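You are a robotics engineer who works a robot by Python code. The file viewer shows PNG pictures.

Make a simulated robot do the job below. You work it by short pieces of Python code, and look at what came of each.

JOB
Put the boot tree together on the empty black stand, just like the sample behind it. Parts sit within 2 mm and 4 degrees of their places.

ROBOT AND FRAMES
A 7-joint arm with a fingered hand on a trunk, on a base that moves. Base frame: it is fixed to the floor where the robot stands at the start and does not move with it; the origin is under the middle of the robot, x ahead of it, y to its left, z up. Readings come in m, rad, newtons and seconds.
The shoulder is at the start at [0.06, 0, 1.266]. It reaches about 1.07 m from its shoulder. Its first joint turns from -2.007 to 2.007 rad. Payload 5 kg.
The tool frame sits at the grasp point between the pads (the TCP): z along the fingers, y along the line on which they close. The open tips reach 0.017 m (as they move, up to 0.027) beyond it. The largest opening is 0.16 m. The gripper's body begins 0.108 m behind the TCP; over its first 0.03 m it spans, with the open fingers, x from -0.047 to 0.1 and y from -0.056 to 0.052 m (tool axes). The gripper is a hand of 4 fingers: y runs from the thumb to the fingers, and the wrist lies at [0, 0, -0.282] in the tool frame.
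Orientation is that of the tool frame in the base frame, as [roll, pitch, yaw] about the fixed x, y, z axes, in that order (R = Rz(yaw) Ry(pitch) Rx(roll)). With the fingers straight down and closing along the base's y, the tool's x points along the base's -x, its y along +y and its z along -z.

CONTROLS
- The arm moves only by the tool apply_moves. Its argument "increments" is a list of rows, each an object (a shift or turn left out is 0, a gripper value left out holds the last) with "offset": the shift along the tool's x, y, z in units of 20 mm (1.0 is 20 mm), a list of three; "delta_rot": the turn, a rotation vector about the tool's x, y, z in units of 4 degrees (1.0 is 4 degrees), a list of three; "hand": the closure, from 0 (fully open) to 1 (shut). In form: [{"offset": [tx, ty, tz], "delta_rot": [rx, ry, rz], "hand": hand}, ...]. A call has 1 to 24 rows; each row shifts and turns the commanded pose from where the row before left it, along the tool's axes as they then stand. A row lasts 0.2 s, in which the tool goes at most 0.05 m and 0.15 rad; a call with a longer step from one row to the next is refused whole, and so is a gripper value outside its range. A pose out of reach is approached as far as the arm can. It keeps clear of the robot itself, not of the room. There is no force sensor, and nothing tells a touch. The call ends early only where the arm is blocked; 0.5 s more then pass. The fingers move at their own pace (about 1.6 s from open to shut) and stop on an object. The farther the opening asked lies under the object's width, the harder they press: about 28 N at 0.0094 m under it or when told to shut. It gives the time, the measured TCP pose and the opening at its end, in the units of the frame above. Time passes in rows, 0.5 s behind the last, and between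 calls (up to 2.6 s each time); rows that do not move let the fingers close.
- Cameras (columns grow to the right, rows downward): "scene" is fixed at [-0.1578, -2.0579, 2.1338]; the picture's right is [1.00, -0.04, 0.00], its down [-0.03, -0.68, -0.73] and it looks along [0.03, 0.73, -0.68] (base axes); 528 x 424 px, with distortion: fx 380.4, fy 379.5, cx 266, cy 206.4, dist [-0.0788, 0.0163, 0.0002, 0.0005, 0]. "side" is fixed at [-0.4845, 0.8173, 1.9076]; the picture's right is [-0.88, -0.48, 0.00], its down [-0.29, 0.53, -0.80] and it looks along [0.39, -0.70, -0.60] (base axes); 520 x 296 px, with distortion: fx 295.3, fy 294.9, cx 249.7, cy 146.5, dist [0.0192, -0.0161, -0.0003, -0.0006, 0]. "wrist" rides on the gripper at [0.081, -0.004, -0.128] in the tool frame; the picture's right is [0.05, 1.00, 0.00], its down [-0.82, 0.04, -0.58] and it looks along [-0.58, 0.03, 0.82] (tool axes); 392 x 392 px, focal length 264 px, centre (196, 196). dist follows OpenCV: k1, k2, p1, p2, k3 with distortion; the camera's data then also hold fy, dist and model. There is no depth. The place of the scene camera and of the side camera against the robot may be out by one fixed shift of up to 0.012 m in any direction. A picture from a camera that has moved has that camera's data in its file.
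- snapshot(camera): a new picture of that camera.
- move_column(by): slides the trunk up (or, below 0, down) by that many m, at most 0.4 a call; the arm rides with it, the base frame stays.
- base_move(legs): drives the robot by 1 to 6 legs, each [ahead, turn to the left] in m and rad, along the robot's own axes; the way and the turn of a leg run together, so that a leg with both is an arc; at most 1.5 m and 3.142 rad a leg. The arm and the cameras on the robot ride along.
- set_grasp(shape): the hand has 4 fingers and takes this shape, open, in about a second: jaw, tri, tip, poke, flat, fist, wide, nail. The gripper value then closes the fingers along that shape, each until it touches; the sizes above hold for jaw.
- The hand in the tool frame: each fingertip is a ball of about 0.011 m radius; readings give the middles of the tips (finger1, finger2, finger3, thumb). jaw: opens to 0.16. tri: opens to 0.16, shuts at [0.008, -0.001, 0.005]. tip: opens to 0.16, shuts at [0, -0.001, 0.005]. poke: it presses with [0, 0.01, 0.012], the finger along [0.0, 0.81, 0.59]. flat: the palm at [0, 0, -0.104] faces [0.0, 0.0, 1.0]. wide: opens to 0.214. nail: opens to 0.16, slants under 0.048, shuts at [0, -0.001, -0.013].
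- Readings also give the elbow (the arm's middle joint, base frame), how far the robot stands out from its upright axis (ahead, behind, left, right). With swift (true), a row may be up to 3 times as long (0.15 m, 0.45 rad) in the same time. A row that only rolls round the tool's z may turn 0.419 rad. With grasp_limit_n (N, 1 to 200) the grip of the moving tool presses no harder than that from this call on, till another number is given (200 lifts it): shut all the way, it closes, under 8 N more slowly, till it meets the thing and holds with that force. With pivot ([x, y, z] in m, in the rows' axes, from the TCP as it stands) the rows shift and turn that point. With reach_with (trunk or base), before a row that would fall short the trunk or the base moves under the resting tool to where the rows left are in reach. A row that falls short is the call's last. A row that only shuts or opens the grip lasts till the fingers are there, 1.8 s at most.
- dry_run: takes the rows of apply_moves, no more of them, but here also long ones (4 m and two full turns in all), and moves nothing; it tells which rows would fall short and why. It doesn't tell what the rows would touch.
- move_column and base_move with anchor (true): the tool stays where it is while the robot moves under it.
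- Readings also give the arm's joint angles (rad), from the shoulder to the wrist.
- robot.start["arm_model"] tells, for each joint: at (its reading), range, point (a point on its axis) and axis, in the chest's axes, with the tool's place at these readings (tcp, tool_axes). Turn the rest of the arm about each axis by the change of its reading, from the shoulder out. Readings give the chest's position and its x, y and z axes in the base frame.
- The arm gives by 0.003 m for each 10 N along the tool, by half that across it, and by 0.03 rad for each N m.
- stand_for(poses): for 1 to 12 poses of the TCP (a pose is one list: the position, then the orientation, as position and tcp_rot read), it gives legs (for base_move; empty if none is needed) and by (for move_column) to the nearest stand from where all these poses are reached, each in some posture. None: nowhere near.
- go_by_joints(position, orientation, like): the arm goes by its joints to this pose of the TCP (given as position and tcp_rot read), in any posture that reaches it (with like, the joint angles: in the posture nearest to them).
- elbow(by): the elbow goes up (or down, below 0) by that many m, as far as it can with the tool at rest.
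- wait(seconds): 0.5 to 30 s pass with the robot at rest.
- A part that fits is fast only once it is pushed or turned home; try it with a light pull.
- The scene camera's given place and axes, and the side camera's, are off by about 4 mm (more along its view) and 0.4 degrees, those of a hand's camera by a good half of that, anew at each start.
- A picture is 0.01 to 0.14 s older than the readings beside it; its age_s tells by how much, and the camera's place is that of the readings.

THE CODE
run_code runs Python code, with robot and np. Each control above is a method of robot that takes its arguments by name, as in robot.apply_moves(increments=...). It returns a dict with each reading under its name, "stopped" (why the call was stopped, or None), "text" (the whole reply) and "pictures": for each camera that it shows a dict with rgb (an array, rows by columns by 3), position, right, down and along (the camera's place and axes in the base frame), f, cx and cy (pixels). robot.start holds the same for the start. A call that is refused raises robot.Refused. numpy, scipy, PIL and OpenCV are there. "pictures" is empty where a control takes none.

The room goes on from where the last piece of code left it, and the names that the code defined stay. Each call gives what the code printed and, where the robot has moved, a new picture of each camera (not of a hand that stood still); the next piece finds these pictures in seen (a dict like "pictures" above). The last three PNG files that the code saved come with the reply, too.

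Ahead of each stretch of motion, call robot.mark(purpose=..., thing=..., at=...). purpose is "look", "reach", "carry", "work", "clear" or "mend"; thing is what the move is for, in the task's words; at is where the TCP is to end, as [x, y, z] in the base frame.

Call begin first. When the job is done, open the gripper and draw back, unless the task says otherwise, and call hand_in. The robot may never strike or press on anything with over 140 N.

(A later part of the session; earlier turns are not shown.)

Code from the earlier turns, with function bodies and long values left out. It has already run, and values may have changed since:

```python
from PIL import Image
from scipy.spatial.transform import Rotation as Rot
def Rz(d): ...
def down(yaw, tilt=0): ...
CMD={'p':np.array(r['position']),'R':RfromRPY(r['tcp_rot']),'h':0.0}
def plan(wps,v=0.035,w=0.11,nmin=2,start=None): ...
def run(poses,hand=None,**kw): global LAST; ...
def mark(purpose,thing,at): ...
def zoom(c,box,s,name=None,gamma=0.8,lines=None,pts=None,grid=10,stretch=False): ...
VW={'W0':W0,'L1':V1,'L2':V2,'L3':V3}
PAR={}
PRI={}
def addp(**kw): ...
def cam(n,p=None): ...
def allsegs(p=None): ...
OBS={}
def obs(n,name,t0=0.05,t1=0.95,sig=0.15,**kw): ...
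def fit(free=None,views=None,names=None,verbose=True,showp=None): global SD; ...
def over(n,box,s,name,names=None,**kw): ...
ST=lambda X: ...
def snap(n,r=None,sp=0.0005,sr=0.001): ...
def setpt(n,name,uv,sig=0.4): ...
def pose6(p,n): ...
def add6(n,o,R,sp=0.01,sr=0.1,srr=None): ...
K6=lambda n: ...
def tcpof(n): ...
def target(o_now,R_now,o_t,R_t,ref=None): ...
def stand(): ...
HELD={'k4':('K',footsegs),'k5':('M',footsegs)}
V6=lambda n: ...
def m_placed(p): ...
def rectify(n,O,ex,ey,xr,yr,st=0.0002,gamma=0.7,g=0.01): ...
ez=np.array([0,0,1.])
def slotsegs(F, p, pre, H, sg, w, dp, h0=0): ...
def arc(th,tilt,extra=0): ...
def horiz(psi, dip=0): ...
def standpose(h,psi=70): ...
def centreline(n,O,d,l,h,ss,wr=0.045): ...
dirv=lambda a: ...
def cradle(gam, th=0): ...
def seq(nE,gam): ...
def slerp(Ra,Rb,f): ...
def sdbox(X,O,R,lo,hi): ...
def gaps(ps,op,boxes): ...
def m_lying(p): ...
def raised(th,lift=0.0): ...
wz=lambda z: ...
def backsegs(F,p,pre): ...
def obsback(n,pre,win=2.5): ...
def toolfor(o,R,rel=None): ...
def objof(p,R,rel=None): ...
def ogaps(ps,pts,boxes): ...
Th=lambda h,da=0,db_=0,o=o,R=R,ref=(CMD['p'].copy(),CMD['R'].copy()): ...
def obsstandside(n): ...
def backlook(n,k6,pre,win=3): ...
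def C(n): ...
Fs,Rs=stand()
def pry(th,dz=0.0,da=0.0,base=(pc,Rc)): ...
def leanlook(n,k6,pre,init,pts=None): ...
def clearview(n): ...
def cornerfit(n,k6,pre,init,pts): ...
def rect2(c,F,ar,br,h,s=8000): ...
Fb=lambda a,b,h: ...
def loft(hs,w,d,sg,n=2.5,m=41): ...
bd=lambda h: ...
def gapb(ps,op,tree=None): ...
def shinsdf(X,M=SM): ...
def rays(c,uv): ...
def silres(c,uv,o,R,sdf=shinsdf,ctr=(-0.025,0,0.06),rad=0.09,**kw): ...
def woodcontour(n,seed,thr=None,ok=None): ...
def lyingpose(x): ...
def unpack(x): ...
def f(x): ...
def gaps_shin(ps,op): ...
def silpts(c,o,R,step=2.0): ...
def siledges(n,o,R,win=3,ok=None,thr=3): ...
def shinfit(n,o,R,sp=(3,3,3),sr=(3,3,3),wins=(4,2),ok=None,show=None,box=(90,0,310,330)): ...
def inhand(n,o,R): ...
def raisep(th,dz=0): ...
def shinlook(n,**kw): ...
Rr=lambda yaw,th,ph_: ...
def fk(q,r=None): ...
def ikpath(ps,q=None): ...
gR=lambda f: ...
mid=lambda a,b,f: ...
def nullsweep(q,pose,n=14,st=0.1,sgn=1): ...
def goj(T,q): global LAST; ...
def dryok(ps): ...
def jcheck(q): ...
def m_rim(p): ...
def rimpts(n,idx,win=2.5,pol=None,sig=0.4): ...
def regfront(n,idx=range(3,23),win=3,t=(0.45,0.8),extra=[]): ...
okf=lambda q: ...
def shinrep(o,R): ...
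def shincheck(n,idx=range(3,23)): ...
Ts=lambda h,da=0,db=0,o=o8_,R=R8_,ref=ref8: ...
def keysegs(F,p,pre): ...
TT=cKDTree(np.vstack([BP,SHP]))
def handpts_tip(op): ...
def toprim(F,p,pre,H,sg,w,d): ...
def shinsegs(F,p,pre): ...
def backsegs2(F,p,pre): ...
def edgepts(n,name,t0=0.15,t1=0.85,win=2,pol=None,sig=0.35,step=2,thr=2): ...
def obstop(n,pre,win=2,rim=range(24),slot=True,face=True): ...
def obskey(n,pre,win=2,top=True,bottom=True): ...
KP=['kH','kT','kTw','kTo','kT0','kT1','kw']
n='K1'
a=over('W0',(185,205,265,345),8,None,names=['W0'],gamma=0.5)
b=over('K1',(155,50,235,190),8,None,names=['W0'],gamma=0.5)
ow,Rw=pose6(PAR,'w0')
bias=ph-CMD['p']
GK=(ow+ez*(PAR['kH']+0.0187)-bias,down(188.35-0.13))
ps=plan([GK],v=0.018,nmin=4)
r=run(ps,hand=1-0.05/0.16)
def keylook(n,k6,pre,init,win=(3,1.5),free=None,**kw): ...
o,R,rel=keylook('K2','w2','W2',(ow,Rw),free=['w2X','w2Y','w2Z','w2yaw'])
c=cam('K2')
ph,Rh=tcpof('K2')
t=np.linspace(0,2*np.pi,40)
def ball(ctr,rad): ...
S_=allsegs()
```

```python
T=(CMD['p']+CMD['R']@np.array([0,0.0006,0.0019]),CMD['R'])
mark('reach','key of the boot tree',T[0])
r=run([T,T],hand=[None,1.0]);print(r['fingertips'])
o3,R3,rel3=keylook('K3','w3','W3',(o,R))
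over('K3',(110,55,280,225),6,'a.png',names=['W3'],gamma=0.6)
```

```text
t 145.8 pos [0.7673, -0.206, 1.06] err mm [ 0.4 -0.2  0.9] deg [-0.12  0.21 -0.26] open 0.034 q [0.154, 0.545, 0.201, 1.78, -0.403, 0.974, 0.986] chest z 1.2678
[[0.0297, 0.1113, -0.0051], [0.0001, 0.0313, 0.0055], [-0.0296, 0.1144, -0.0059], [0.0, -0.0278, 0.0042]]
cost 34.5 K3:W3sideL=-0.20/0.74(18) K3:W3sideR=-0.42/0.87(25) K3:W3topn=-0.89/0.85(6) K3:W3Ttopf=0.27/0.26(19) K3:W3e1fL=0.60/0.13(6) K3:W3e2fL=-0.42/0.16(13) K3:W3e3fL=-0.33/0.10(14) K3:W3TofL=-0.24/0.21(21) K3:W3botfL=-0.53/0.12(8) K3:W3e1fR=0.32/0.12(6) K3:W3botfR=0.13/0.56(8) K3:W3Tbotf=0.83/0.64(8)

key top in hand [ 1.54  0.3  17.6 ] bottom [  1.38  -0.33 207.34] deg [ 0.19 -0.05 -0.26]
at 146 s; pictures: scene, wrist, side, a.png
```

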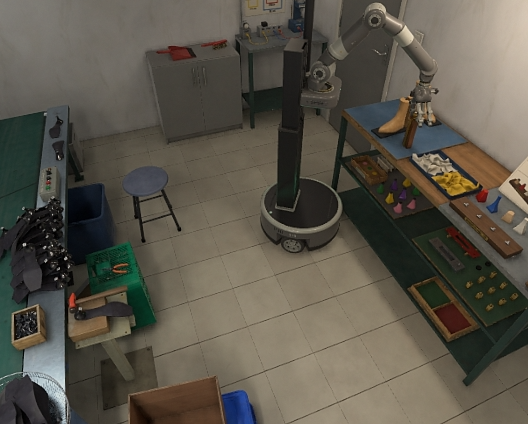

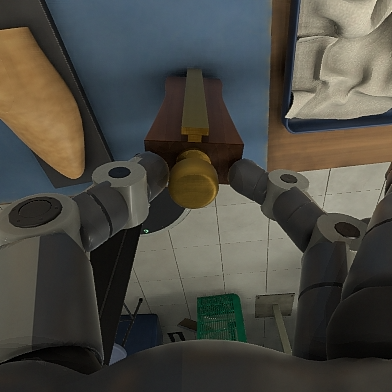

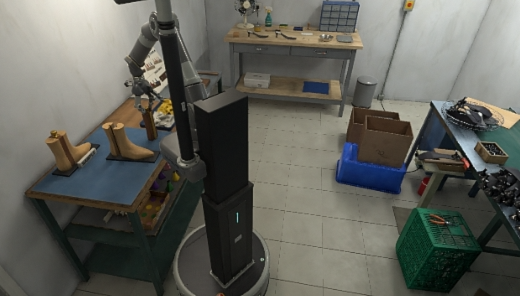

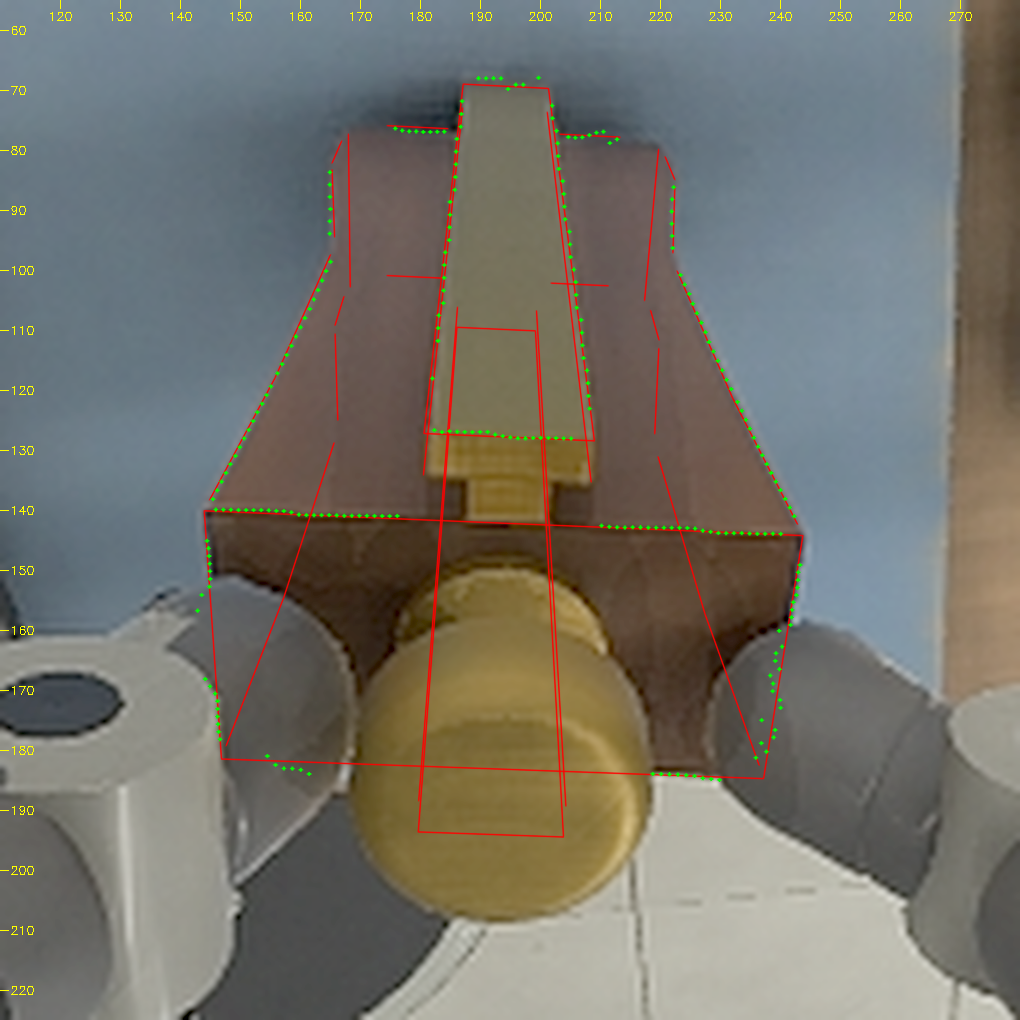

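```python
r=robot.wait(seconds=0.8);LAST=r;print(r['position'],r['opening'],r['fingertips'])
c=snap('K4',sp=0.001,sr=0.002)
Image.fromarray(np.hstack([zoom(cam(n),(110,55,280,225),4,None,gamma=0.6) for n in('K3','K4')])).save('a.png')
```

```text
[0.7673, -0.206, 1.06] 0.034 [[0.0295, 0.0998, 0.0031], [0.0001, 0.0313, 0.0055], [-0.0301, 0.0964, 0.0038], [0.0, -0.0278, 0.0042]]
at 147 s; pictures: scene, wrist, side, a.png
```

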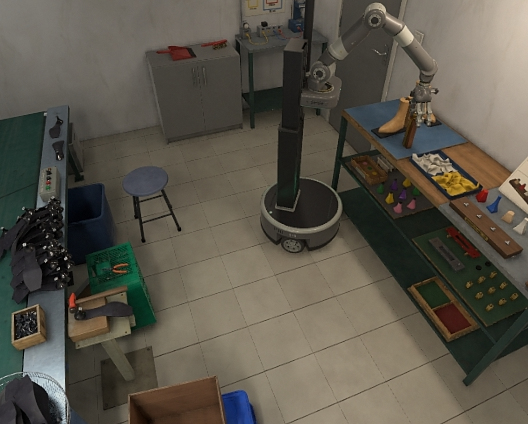

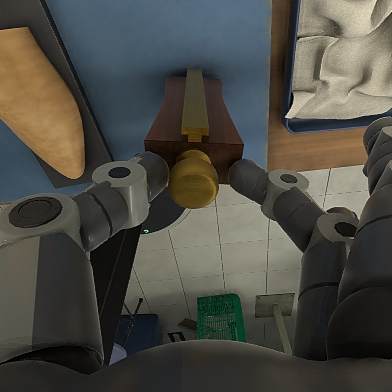

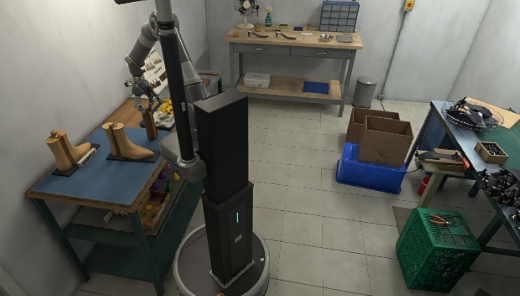

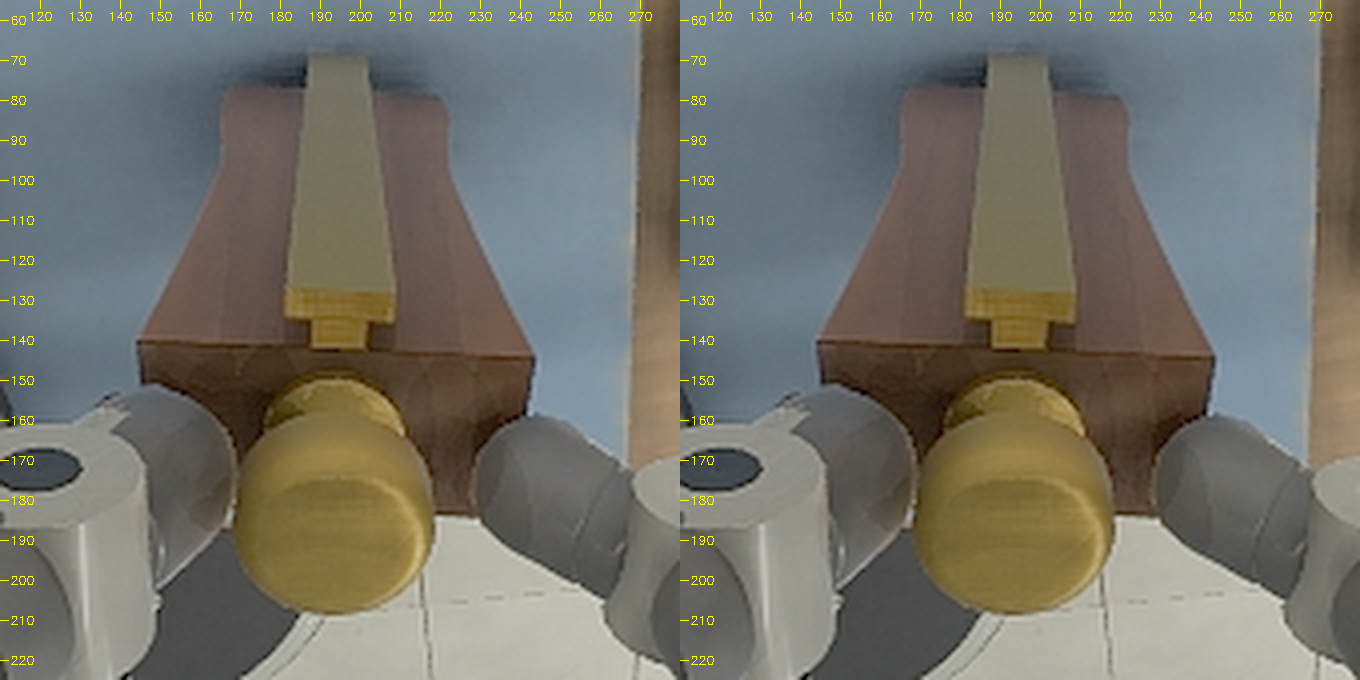

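```python
T=(CMD['p']+ez*0.0024,CMD['R'])
mark('reach','key of the boot tree',T[0])
r=run([T,T,T,T],hand=1.0);print(r['fingertips'])
c=snap('K5',sp=0.001,sr=0.002)
Image.fromarray(np.hstack([zoom(cam(n),(110,55,280,225),4,None,gamma=0.6) for n in('K4','K5')])).save('a.png')
```

```text
t 147.5 pos [0.7675, -0.206, 1.0605] err mm [ 0.6 -0.2 -1. ] deg [-0.01  0.29 -0.26] open 0.034 q [0.155, 0.543, 0.201, 1.778, -0.401, 0.977, 0.984] chest z 1.2677
[[0.0301, 0.0981, 0.0043], [0.0001, 0.0313, 0.0055], [-0.0298, 0.0952, 0.0044], [0.0, -0.0278, 0.0042]]
at 148 s; pictures: scene, wrist, side, a.png
```

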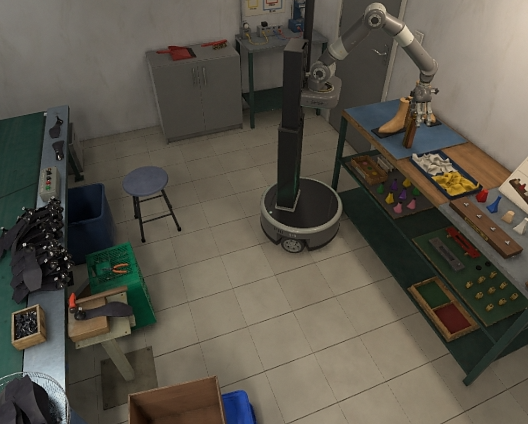

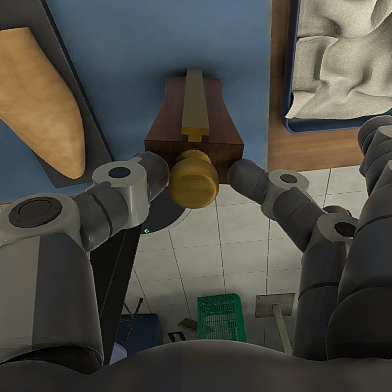

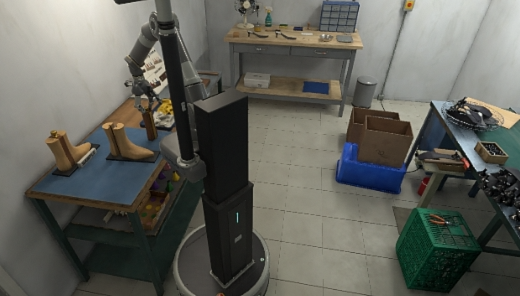

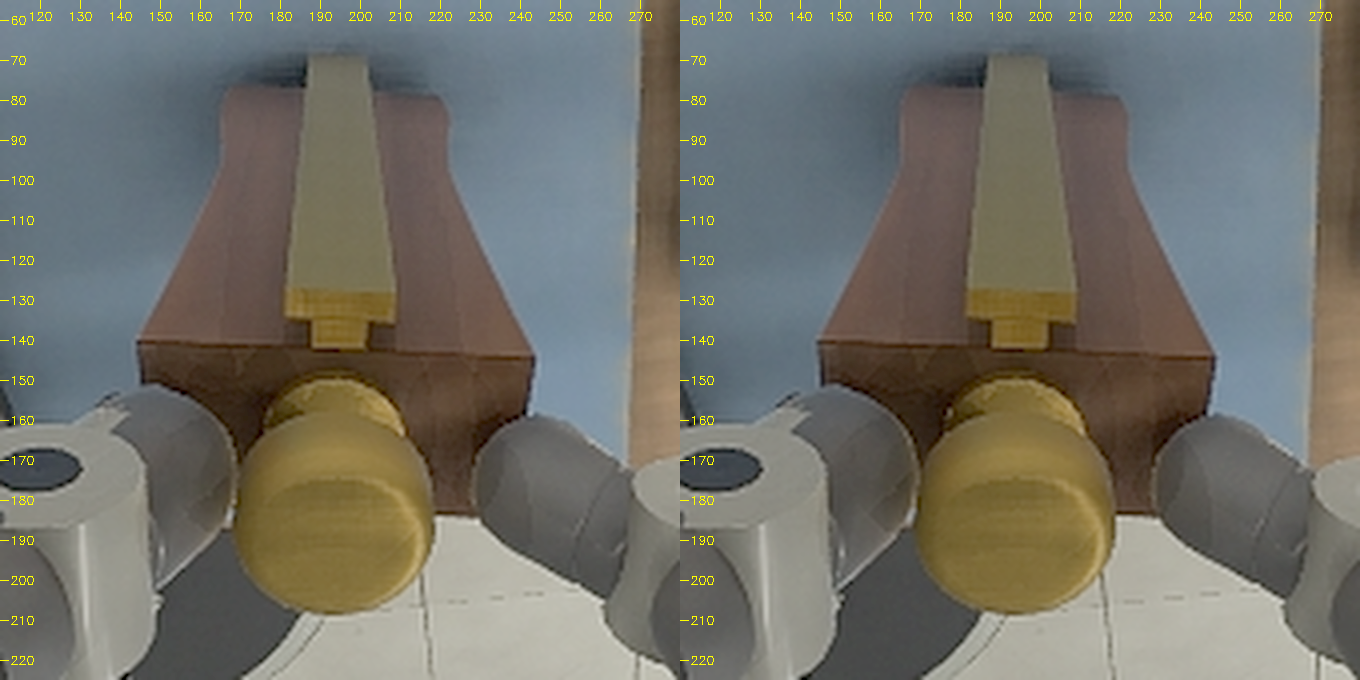

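```python
T=(CMD['p']+ez*0.0016,CMD['R'])
mark('reach','key of the boot tree',T[0])
r=run([T,T,T,T],hand=1.0);print(r['fingertips'])
c=snap('K6',sp=0.001,sr=0.002)
Image.fromarray(np.hstack([zoom(cam(n),(110,55,280,225),4,None,gamma=0.6) for n in('K5','K6')])).save('a.png')
```

```text
t 148.4 pos [0.7669, -0.2063, 1.062] err mm [-0.  -0.5 -1.1] deg [-0.01  0.29 -0.26] open 0.034 q [0.155, 0.541, 0.201, 1.777, -0.403, 0.981, 0.983] chest z 1.2678
[[0.0301, 0.0981, 0.0043], [0.0001, 0.0313, 0.0055], [-0.0298, 0.0952, 0.0044], [0.0, -0.0278, 0.0042]]
at 148 s; pictures: scene, wrist, side, a.png
```

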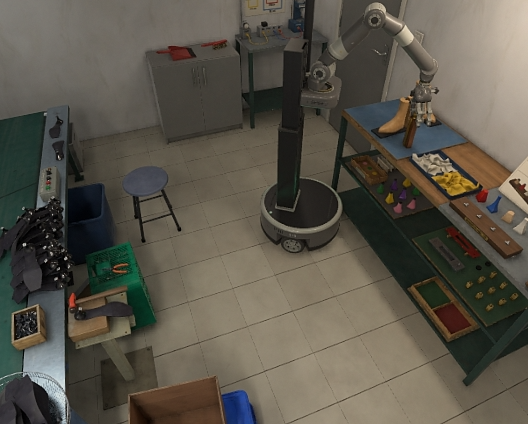

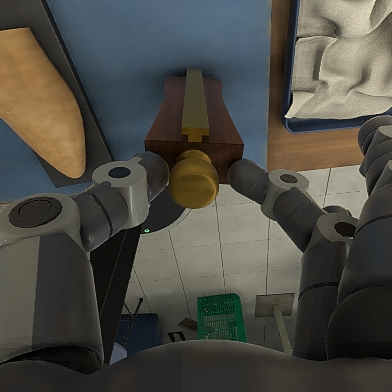

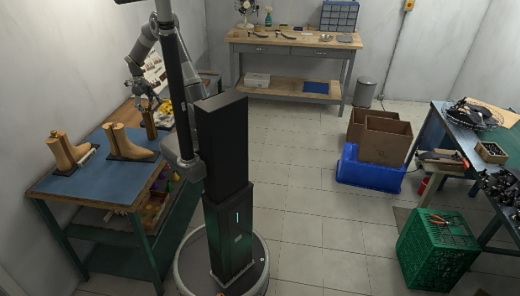

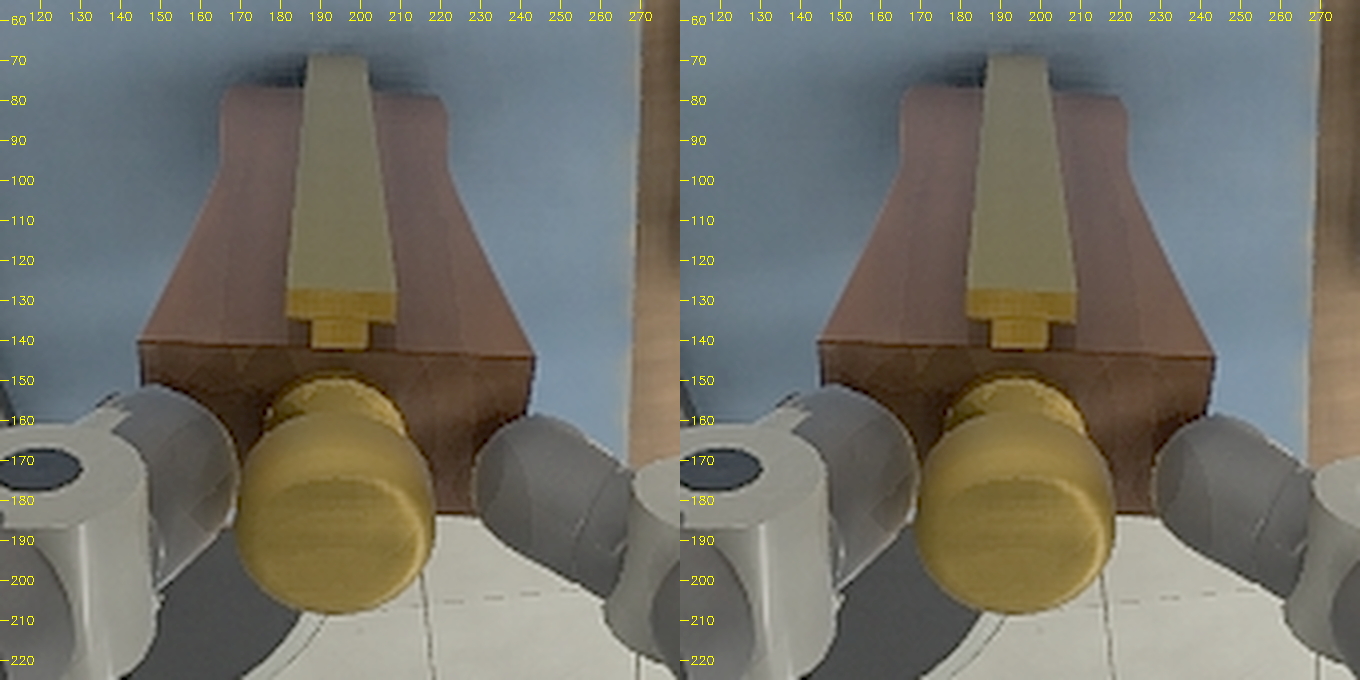

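```python
pK=CMD['p'].copy();RK=CMD['R'].copy()
Td=(pK-ez*0.0040,RK);Tu=(pK+ez*0.0004,RK)
mark('mend','key of the boot tree',Tu[0])
r=run([(pK-ez*0.0025,RK),Td,Td,Tu,Tu],hand=[None,None,1-0.05/0.16,None,None]);print(r['fingertips'])
def obskey(n,pre,win=2,top=True,bottom=True,sides=(0.05,0.3),near=False):
    S_=allsegs();VW[n]['mask']=None
    def e(nm,t0=0.1,t1=0.9,sig=0.3,step=1.2,**k): edgepts(n,(pre+nm,S_[pre+nm]),t0,t1,win=win,sig=sig,step=step,**k)
    if top:
        e('topf',0.03,0.33);e('topf',0.67,0.97);e('sideL',1-sides[1],1-sides[0]);e('sideR',1-sides[1],1-sides[0]);e('Ttopf')
    for s_ in 'LR':
        for i in (2,3): e(f'e{i}f{s_}',0.05,0.95,step=1.5,sig=0.4)
        e('Tof'+s_,0.1,0.95,step=2)
        if bottom: e('botf'+s_,0.1,0.9,step=1,sig=0.5)
    if bottom: e('Tbotf',0.15,0.85,step=1,sig=0.6)
o7,R7,rel=keylook('K7','w7','W7',(ow,Rw),free=['w7X','w7Y','w7Z','w7yaw'])
over('K7',(110,55,280,225),6,'a.png',names=['W7'],gamma=0.6)
```

```text
t 150.2 pos [0.7682, -0.2069, 1.0637] err mm [ 1.3 -1.1  0.2] deg [ 0.    0.23 -0.26] open 0.0507 q [0.154, 0.541, 0.201, 1.773, -0.403, 0.986, 0.981] chest z 1.2678
[[0.0298, 0.1225, -0.0124], [0.0002, 0.0353, 0.0058], [-0.0303, 0.1238, -0.0149], [-0.0001, -0.0381, 0.0049]]
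cost 12.7 K7:W7sideL=-0.26/0.18(9) K7:W7sideR=0.37/0.16(8) K7:W7e2fL=0.01/0.40(13) K7:W7botfL=-1.09/0.09(8) K7:W7botfR=1.38/0.12(6)

key top in hand [ 1.1  -0.35 22.61] bottom [  1.96  -0.19 212.35] deg [-0.05  0.26 -0.35]
at 150 s; pictures: scene, wrist, side, a.png
```

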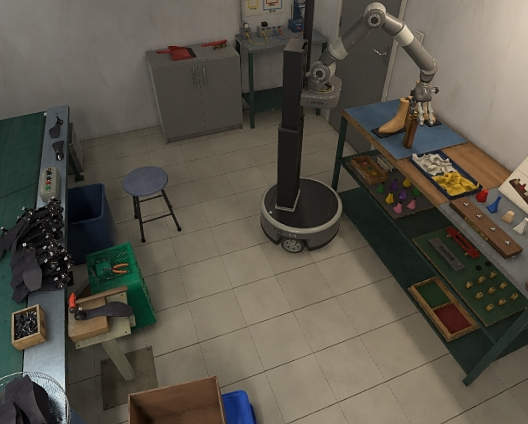

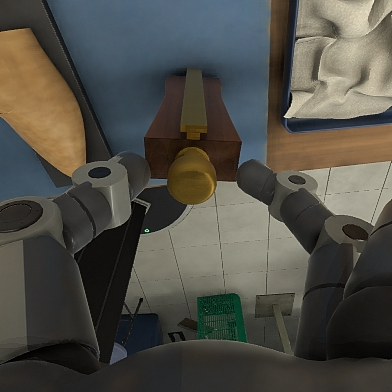

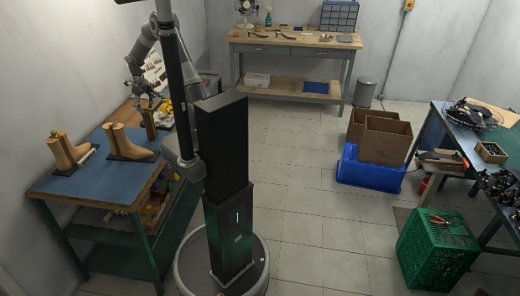

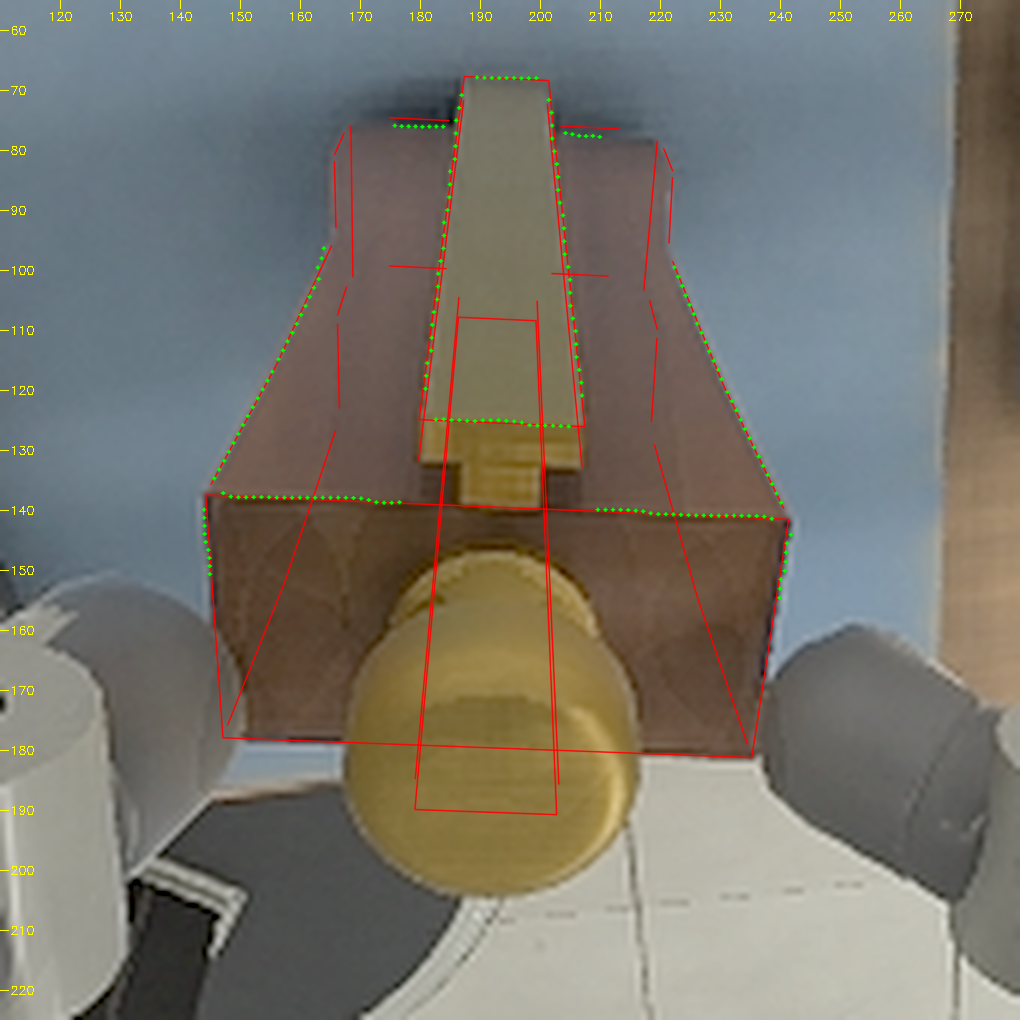

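```python
T=(CMD['p']+CMD['R']@np.array([0.0007,0,0]),CMD['R'])
mark('mend','key of the boot tree',T[0])
r=run([T,T],hand=[None,1.0]);print(r['fingertips'])
o8k,R8k,rel=keylook('K8','w8','W8',(o7,R7))
over('K8',(110,55,280,225),6,'a.png',names=['W8'],gamma=0.6)
```

```text
t 152.8 pos [0.7681, -0.2059, 1.0646] err mm [ 0.5 -0.2  1.1] deg [ 0.    0.23 -0.26] open 0.0211 q [0.154, 0.541, 0.201, 1.77, -0.403, 0.991, 0.977] chest z 1.2678
[[0.0303, 0.1036, 0.0004], [-0.0001, 0.018, 0.0046], [-0.0305, 0.1025, 0.0004], [0.0004, -0.0197, 0.0034]]
cost 42.0 K8:W8topf=-0.40/0.80(8) K8:W8topf=-0.08/0.59(7) K8:W8Ttopf=0.67/0.16(3) K8:W8e2fL=-2.14/0.31(2) K8:W8e3fL=0.71/0.87(6) K8:W8TofL=-0.22/0.88(8) K8:W8botfL=0.15/1.14(7) K8:W8e2fR=-0.14/1.05(3) K8:W8e3fR=0.13/0.88(8) K8:W8TofR=1.11/0.98(2) K8:W8botfR=-0.58/0.44(2) K8:W8Tbotf=0.26/0.27(9)

key top in hand [-1.82 -0.48 27.49] bottom [ -0.27  -0.48 217.23] deg [-0.01  0.47 -1.47]
at 153 s; pictures: scene, wrist, side, a.png
```

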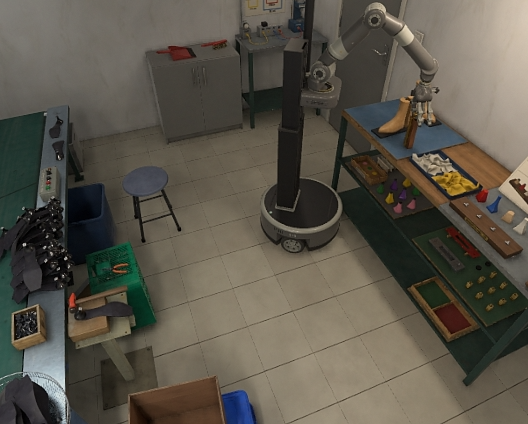

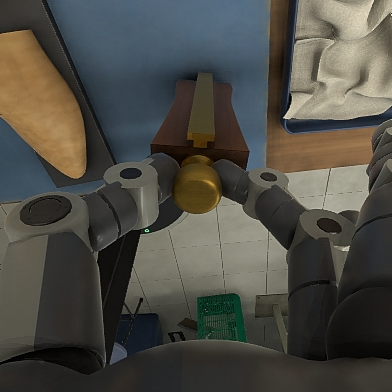

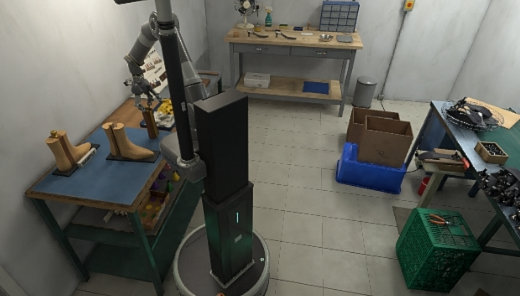

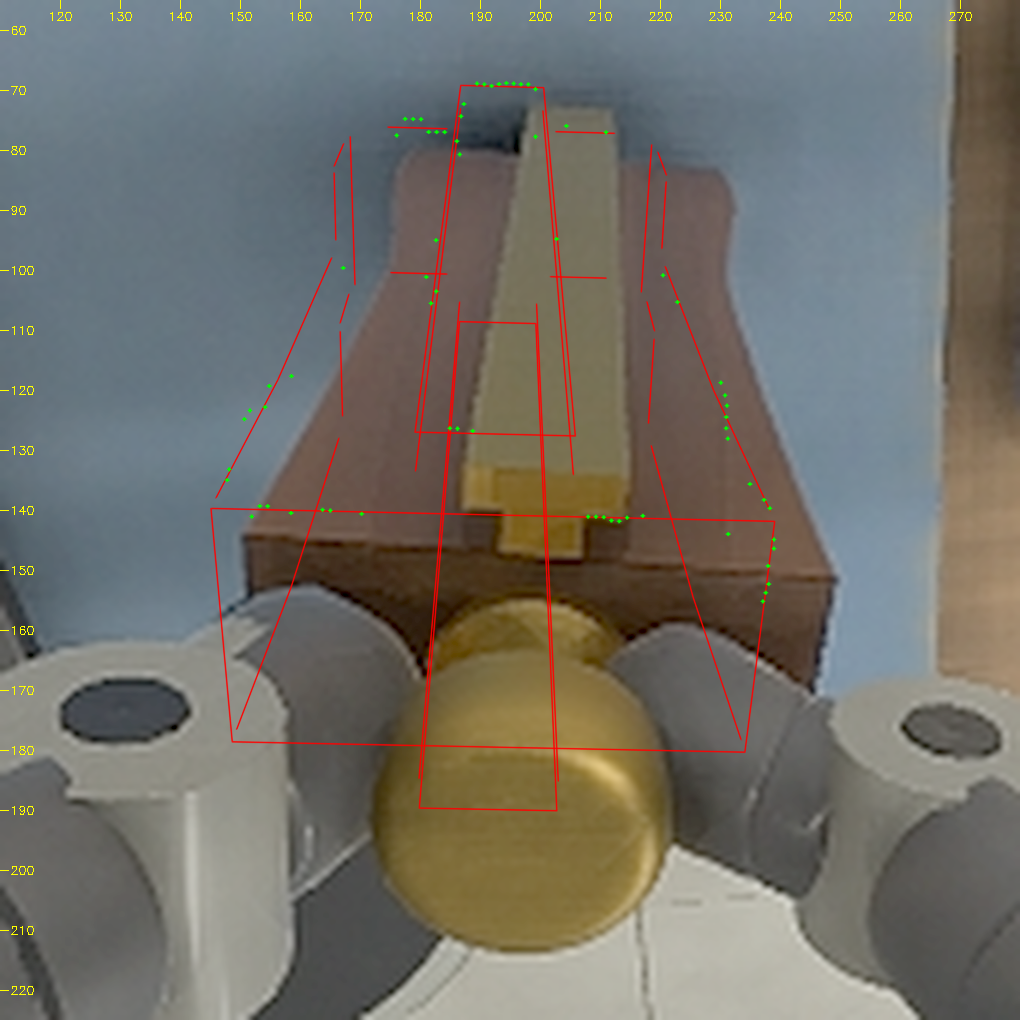

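```python
_ks=keysegs
def keysegs(F,p,pre):
    o=_ks(F,p,pre)
    for nb in 'LR':
        o[pre+'pb'+nb],o[pre+'pt'+nb]=o[pre+'Tof'+nb]
        sb=1 if nb=='L' else -1
        o[pre+'botf'+nb]=(F(p['kT']-p['kc'],sb*0.011,0),F(p['kT']-p['kc'],sb*0.022,0))
    return o
addp(kc=(0.0013,0.001))
for k in ['w0','w2','w3','w7','w8']: HELD[k]=(HELD[k][0],keysegs)
def keycorner(n,k6,pts):
    pre=HELD[k6][0];clearview(n)
    for nm,uv in pts.items(): setpt(n,pre+nm,uv,0.5)
    fit(free=K6(k6),views=[n],showp=['none'])
    for k in K6(k6): PRI[k]=(PAR[k],PRI[k][1])
    obskey(n,pre,1.5,sides=(0.03,0.15));fit(free=K6(k6),views=[n],showp=['none'])
    return keyrep(n,k6)
def keyrep(n,k6):
    o,R=pose6(PAR,k6);ph,Rh=tcpof(n);rel=(Rh.T@(o-ph),Rh.T@R)
    print('key top in hand',np.round(Rh.T@(o+R[:,2]*PAR['kH']-ph)*1000,2),'bottom',np.round(rel[0]*1000,2),'deg',np.round(np.degrees(Rot.from_matrix(rel[1]@(down(180).T).T).as_rotvec()),2),'world',np.round(o,4),np.round(np.degrees(Rot.from_matrix(R).as_euler('ZYX')),2))
    return o,R,rel
add6('w8',o7,R7,sp=0.02,sr=0.1)
o8k,R8k,rel8=keycorner('K8','w8',dict(cfL=(150.5,144.2),cfR=(249.2,151.3),ptL=(187.6,132.3),ptR=(214.8,134.3),pbL=(198.2,72.8),pbR=(212.2,73.8)))
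over('K8',(110,55,280,225),6,'a.png',names=['W8'],gamma=0.6)
c2=robot.snapshot(camera='wrist')['pictures']['wrist'];print(np.abs(c2['rgb'].astype(float)-VW['K8']['rgb'])[60:220,150:250].mean())
```

```text
cost 3.4 K8:W8ptL=[-0.6  0.2]

cost 6.3 K8:W8botfL=0.35/0.18(7) K8:W8botfR=-0.47/0.21(7) K8:W8ptL=[-0.6  0.2]

key top in hand [-1.48  3.73 17.09] bottom [ -1.74  12.47 206.63] deg [-2.64 -0.07  0.53] world [ 0.7701 -0.2179  0.8579] [ 7.52  0.21 -2.62]
0.9884375
at 153 s; pictures: a.png
```

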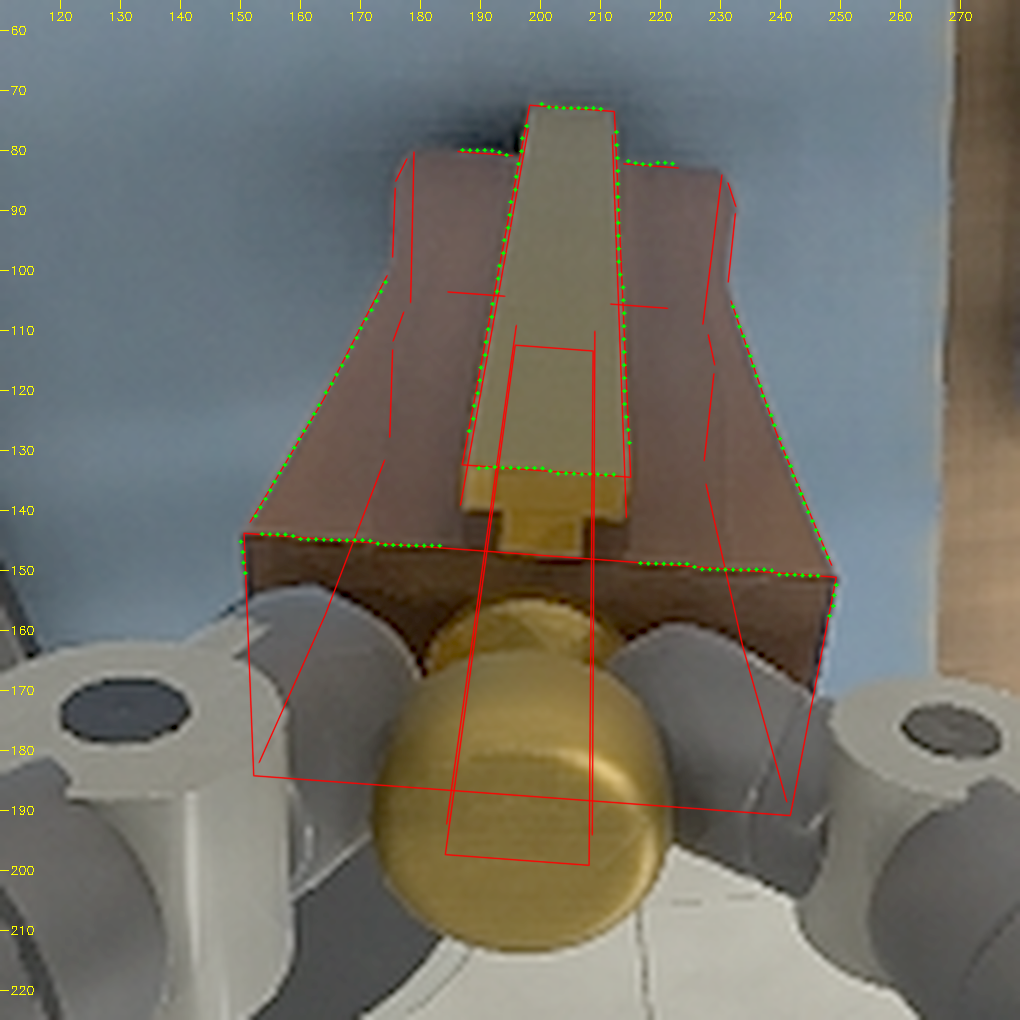

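```python
REL=rel8;refk=(CMD['p'].copy(),CMD['R'].copy())
AK,BK=0.0649,0.0007;Rk=Rs@Rz(-0.1)
Tk=lambda h,da=0,db=0,o=o8k,R=R8k,ref=refk:target(o,R,Fs(AK+da,BK+db,h),Rk,ref)
wk=lambda o,yaw:target(o8k,R8k,np.array(o),Rz(yaw),refk)
wps=[wk([0.772,-0.208,0.91],9),wk([0.783,-0.16,1.03],14),wk([0.795,-0.075,1.088],20),Tk(0.19+0.02)]
path=plan(wps,v=0.028,w=0.08);print(len(path))
KPt=np.array([[x,y*wz(z),z] for x in(-0.0145,0.0145) for y in(-1,-0.5,0,0.5,1) for z in np.linspace(0,0.19,20)]+[[x,y,z] for x in(-0.0232,0.0232) for y in(-0.008,0.008) for z in np.linspace(0.004,0.19,20)])
print([int(1000*TT.query(objof(p+bias,R)[0]+KPt@objof(p,R)[1].T)[0].min()) for p,R in path])
print(ikpath(path+[Tk(0)])[[0,-2,-1]].round(2),dryok(path+[Tk(0.1),Tk(0)]))
mark('carry','key of the boot tree',Tk(0)[0])
r=run(path);print(r['fingertips'])
c=snap('K9',sp=0.001,sr=0.002)
Image.fromarray(c['rgb']).resize((980,980),Image.LANCZOS).save('w.png')
add6('w9',*objof(*tcpof('K9')),sp=0.003,sr=0.03);HELD['w9']=('W9',keysegs)
over('K9',(140,15,270,165),7,'a.png',names=['W9','BB','SS'],gamma=0.7)
```

```text
16
[141, 142, 137, 133, 128, 117, 104, 91, 75, 59, 46, 35, 32, 28, 21, 17]
[[ 0.17  0.53  0.21  1.77 -0.4   1.    0.95]
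 [-0.08  0.37  0.39  1.47 -0.57  1.6   0.85]
 [-0.1   0.57  0.35  1.73 -0.46  1.03  1.11]] every row is in reach
t 157.1 pos [0.8006, 0.0066, 1.2787] err mm [ 2.  -0.7 -0.8] deg [-0.01  0.14  0.2 ] open 0.0204 q [-0.08, 0.374, 0.389, 1.459, -0.572, 1.607, 0.848] chest z 1.2673
[[0.0304, 0.0947, 0.0042], [-0.0001, 0.018, 0.0046], [-0.0297, 0.0951, 0.0052], [0.0004, -0.0197, 0.0034]]
at 157 s; pictures: scene, wrist, side, w.png, a.png
```

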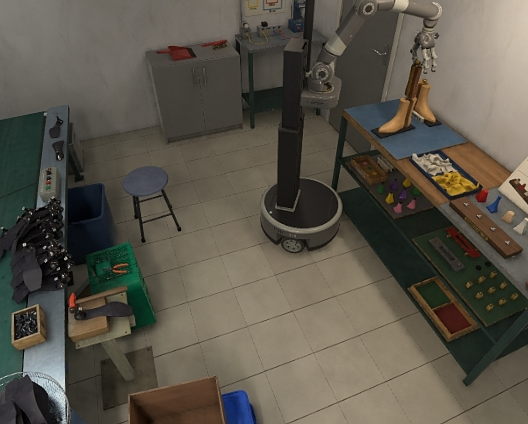

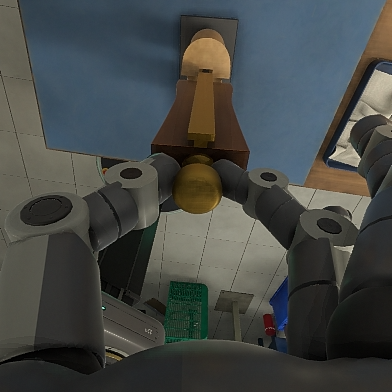

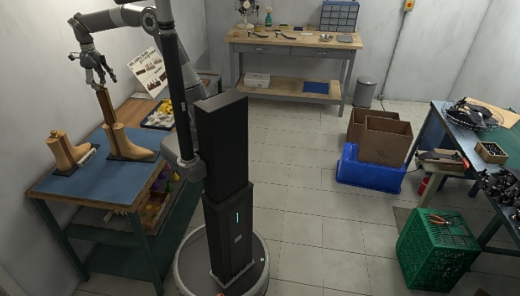

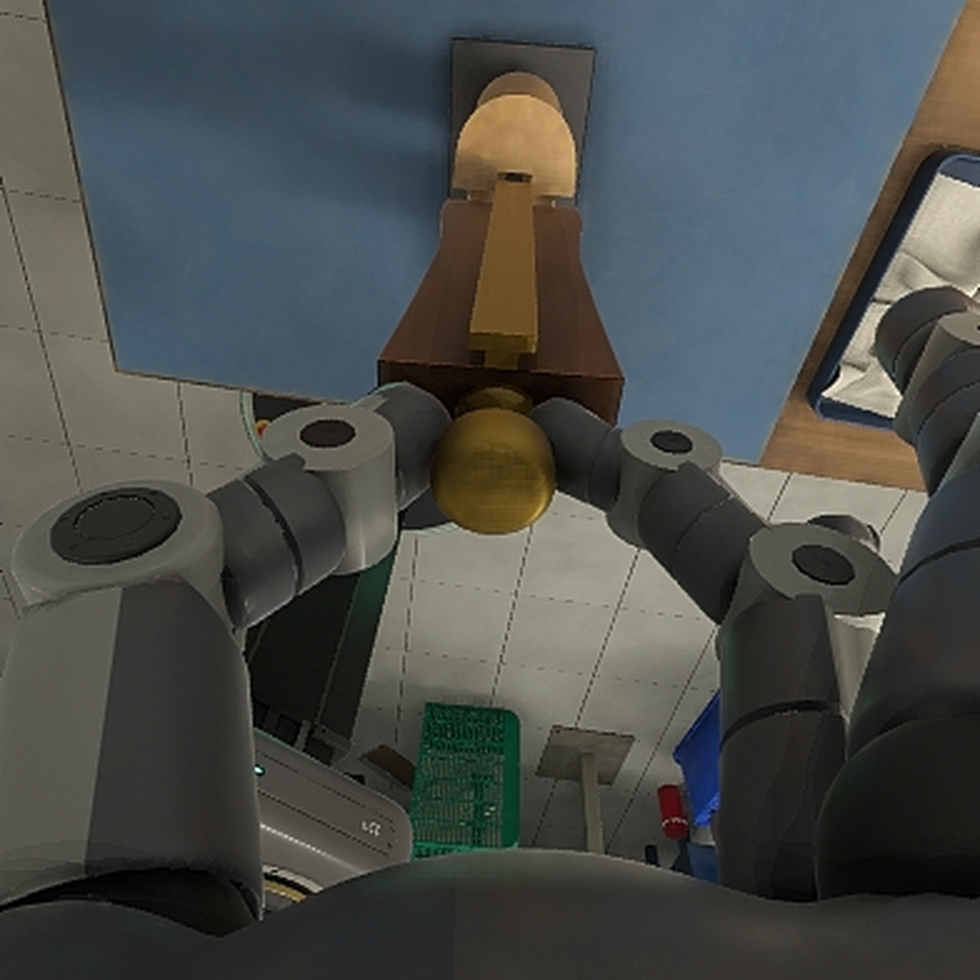

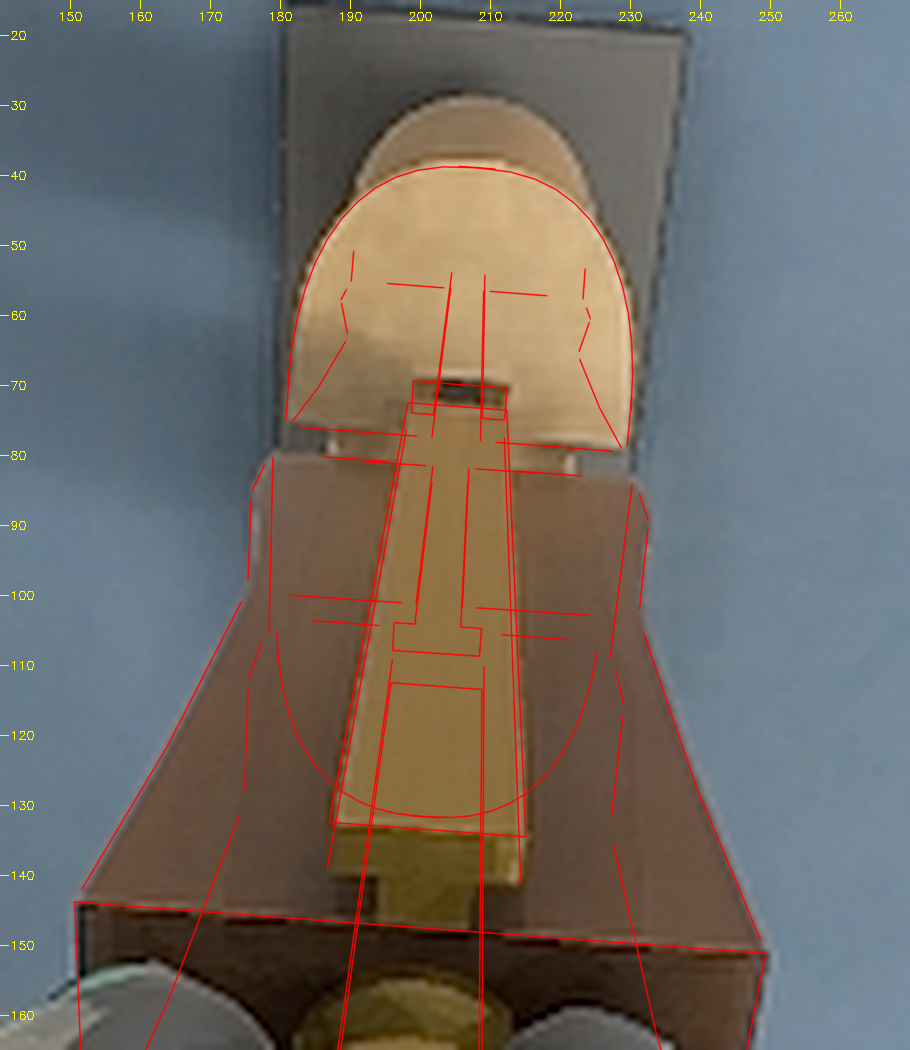

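```python
def regtop(n,face=True,tback=True,stand_=True):
    VW[n]['mask']=None
    for w in (2.5,1.5):
        S_=allsegs()
        for i in list(range(2,22)): edgepts(n,(f'BBr{i:02d}',S_[f'BBr{i:02d}']),win=w,step=1.5,sig=0.35)
        if face:
            for s_ in('topL','topR'): edgepts(n,('BB'+s_,S_['BB'+s_]),0.3,0.95,win=w,sig=0.3,step=1)
        if tback: edgepts(n,('BBtback',S_['BBtback']),0.15,0.85,win=min(w,1.5),sig=0.3,step=1)
        if stand_: obs(n,'tf',0.1,0.9,win=w,sig=0.6);obs(n,'tl',0.9,0.98,win=w,sig=0.6);obs(n,'tr',0.8,0.98,win=w,sig=0.6)
        fit(free=V6(n),views=[n],names=['BB','t'],showp=V6(n),verbose=w==1.5)
def keyoff(o,R):
    print('key bottom off mm (a,b,h over top)',np.round((ST(o)-[AK,BK,0.19])*1000,2),'deg',np.round(np.degrees(Rot.from_matrix(Rs.T@R).as_rotvec()),2))
def keyfit(n,k6,pre,**kw):
    add6(k6,*objof(*tcpof(n)),sp=0.002,sr=0.02);HELD[k6]=(pre,keysegs)
    for w in (2,1.5): obskey(n,pre,w,sides=(0.03,0.15),**kw);fit(free=K6(k6),views=[n],names=[pre],showp=['none'],verbose=w==1.5)
    o,R,rel=keyrep(n,k6);keyoff(o,R);return o,R,rel
regtop('K9');o9k,R9k,rel9=keyfit('K9','w9','W9')
keyoff(*objof(*tcpof('K9')))
over('K9',(165,15,245,105),12,'a.png',names=['W9T','W9b','W9h','BBr','BBt','BBl'],gamma=0.7)
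```

```text
cost 11.5 K9:BBr03=0.37/0.14(3) K9:BBr11=0.47/0.11(3) K9:tf=-0.76/0.13(22) K9:tl=0.05/0.68(10) K9:tr=-1.03/0.18(17)
K9_tx=-0.33±0.56  K9_ty=0.67±0.64  K9_tz=0.47±0.80  K9_rx=0.01±0.09d  K9_ry=0.04±0.09d  K9_rz=0.04±0.11d
cost 1.7 K9:W9TofR=0.01/0.33(25) K9:W9Tbotf=0.34/0.15(9)

key top in hand [-1.58  3.95 16.87] bottom [ -1.5   12.89 206.41] deg [-2.7   0.04  0.56] world [0.8014 0.0045 1.0715] [23.02 -0.15 -0.04]
key bottom off mm (a,b,h over top) [-0.07 -0.64 17.96] deg [-0.04 -0.15  0.15]
key bottom off mm (a,b,h over top) [-0.32 -0.21 17.76] deg [ 0.02 -0.05  0.18]
at 157 s; pictures: a.png
```

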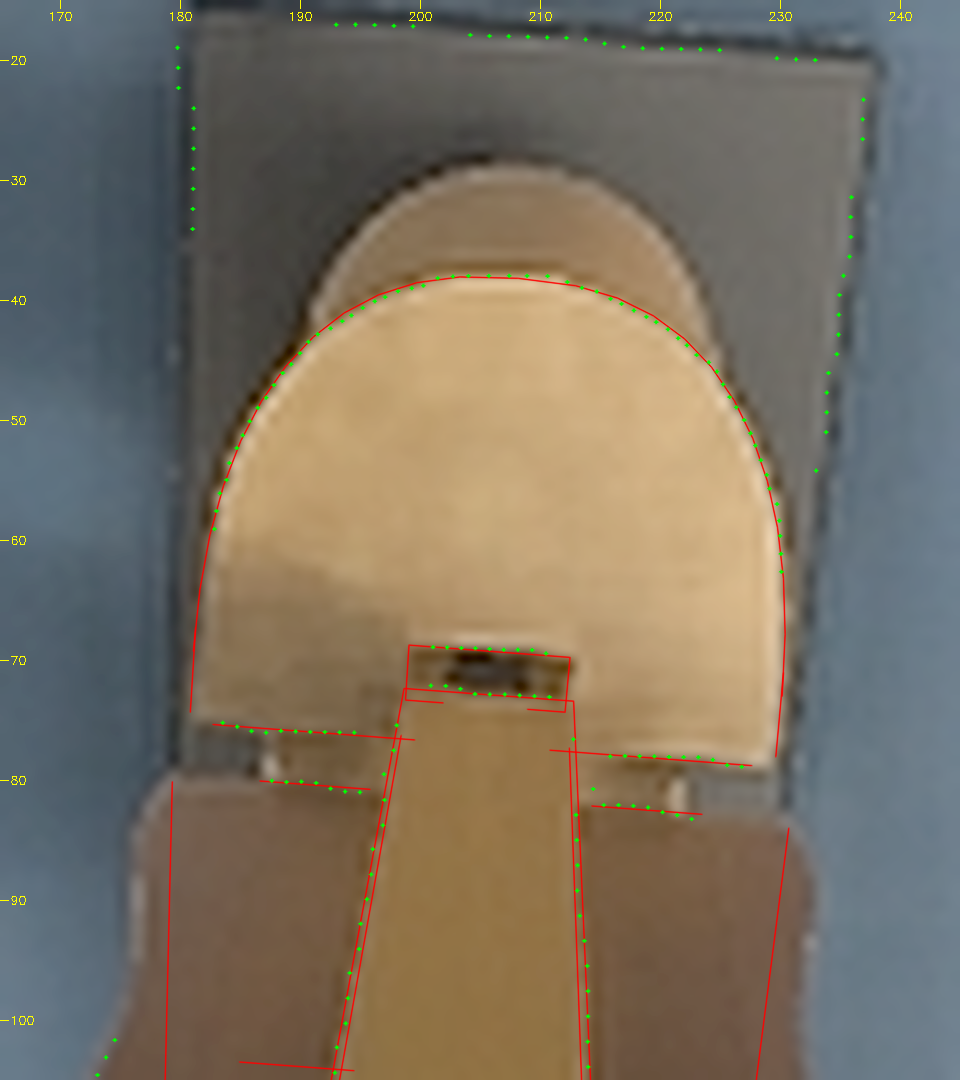

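```python
om=(o9k+objof(*tcpof('K9'))[0])/2;refk=(CMD['p'].copy(),CMD['R'].copy())
Tk=lambda h,da=0,db=0,o=om,R=R9k,ref=refk:target(o,R,Fs(AK+da,BK+db,h),Rk,ref)
mark('carry','key of the boot tree',Tk(0)[0])
r=run([Tk(0.19+h) for h in (0.015,0.010,0.0055,0.003)])
c=snap('K10',sp=0.001,sr=0.002)
regtop('K10',face=False,tback=False);o10,R10,rel10=keyfit('K10','w10','WA');keyoff(*objof(*tcpof('K10')))
Image.fromarray(np.hstack([over('K10',(170,25,240,100),11,None,names=['WAT','WAb','WAh','BBr','BBt','BBl'],gamma=0.7),zoom(cam('K10'),(170,25,240,100),11,None,gamma=0.7)])).save('a.png')
```

```text
t 158.2 pos [0.7996, 0.0069, 1.2651] err mm [ 0.4 -1.   0.4] deg [ 0.06 -0.12 -0.13] open 0.0204 q [-0.08, 0.377, 0.387, 1.491, -0.555, 1.562, 0.876] chest z 1.2673
cost 13.5 K10:BBr02=0.33/0.08(3) K10:BBr07=0.53/0.71(3) K10:BBr08=-0.42/0.00(3) K10:BBr11=0.37/0.25(3) K10:BBr12=0.42/0.04(3) K10:BBr15=-0.30/0.02(3) K10:tf=-0.35/0.64(31) K10:tl=0.56/0.02(9) K10:tr=-0.76/0.60(22)
K10_tx=-0.28±0.55  K10_ty=0.80±0.67  K10_tz=0.52±0.86  K10_rx=-0.03±0.09d  K10_ry=0.02±0.09d  K10_rz=0.00±0.11d
cost 6.1 K10:WAbotfL=-0.27/0.24(7) K10:WAbotfR=0.37/0.27(7) K10:WATbotf=1.27/0.00(9)

key top in hand [-1.59  3.97 16.93] bottom [ -1.15  12.81 206.47] deg [-2.67  0.14  0.58] world [0.8004 0.0055 1.0571] [22.41 -0.28  0.06]
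key bottom off mm (a,b,h over top) [-0.64  0.66  3.5 ] deg [ 0.06 -0.28 -0.47]
key bottom off mm (a,b,h over top) [-1.23  1.01  3.36] deg [ 0.09 -0.06 -0.4 ]
at 158 s; pictures: scene, wrist, side, a.png
```

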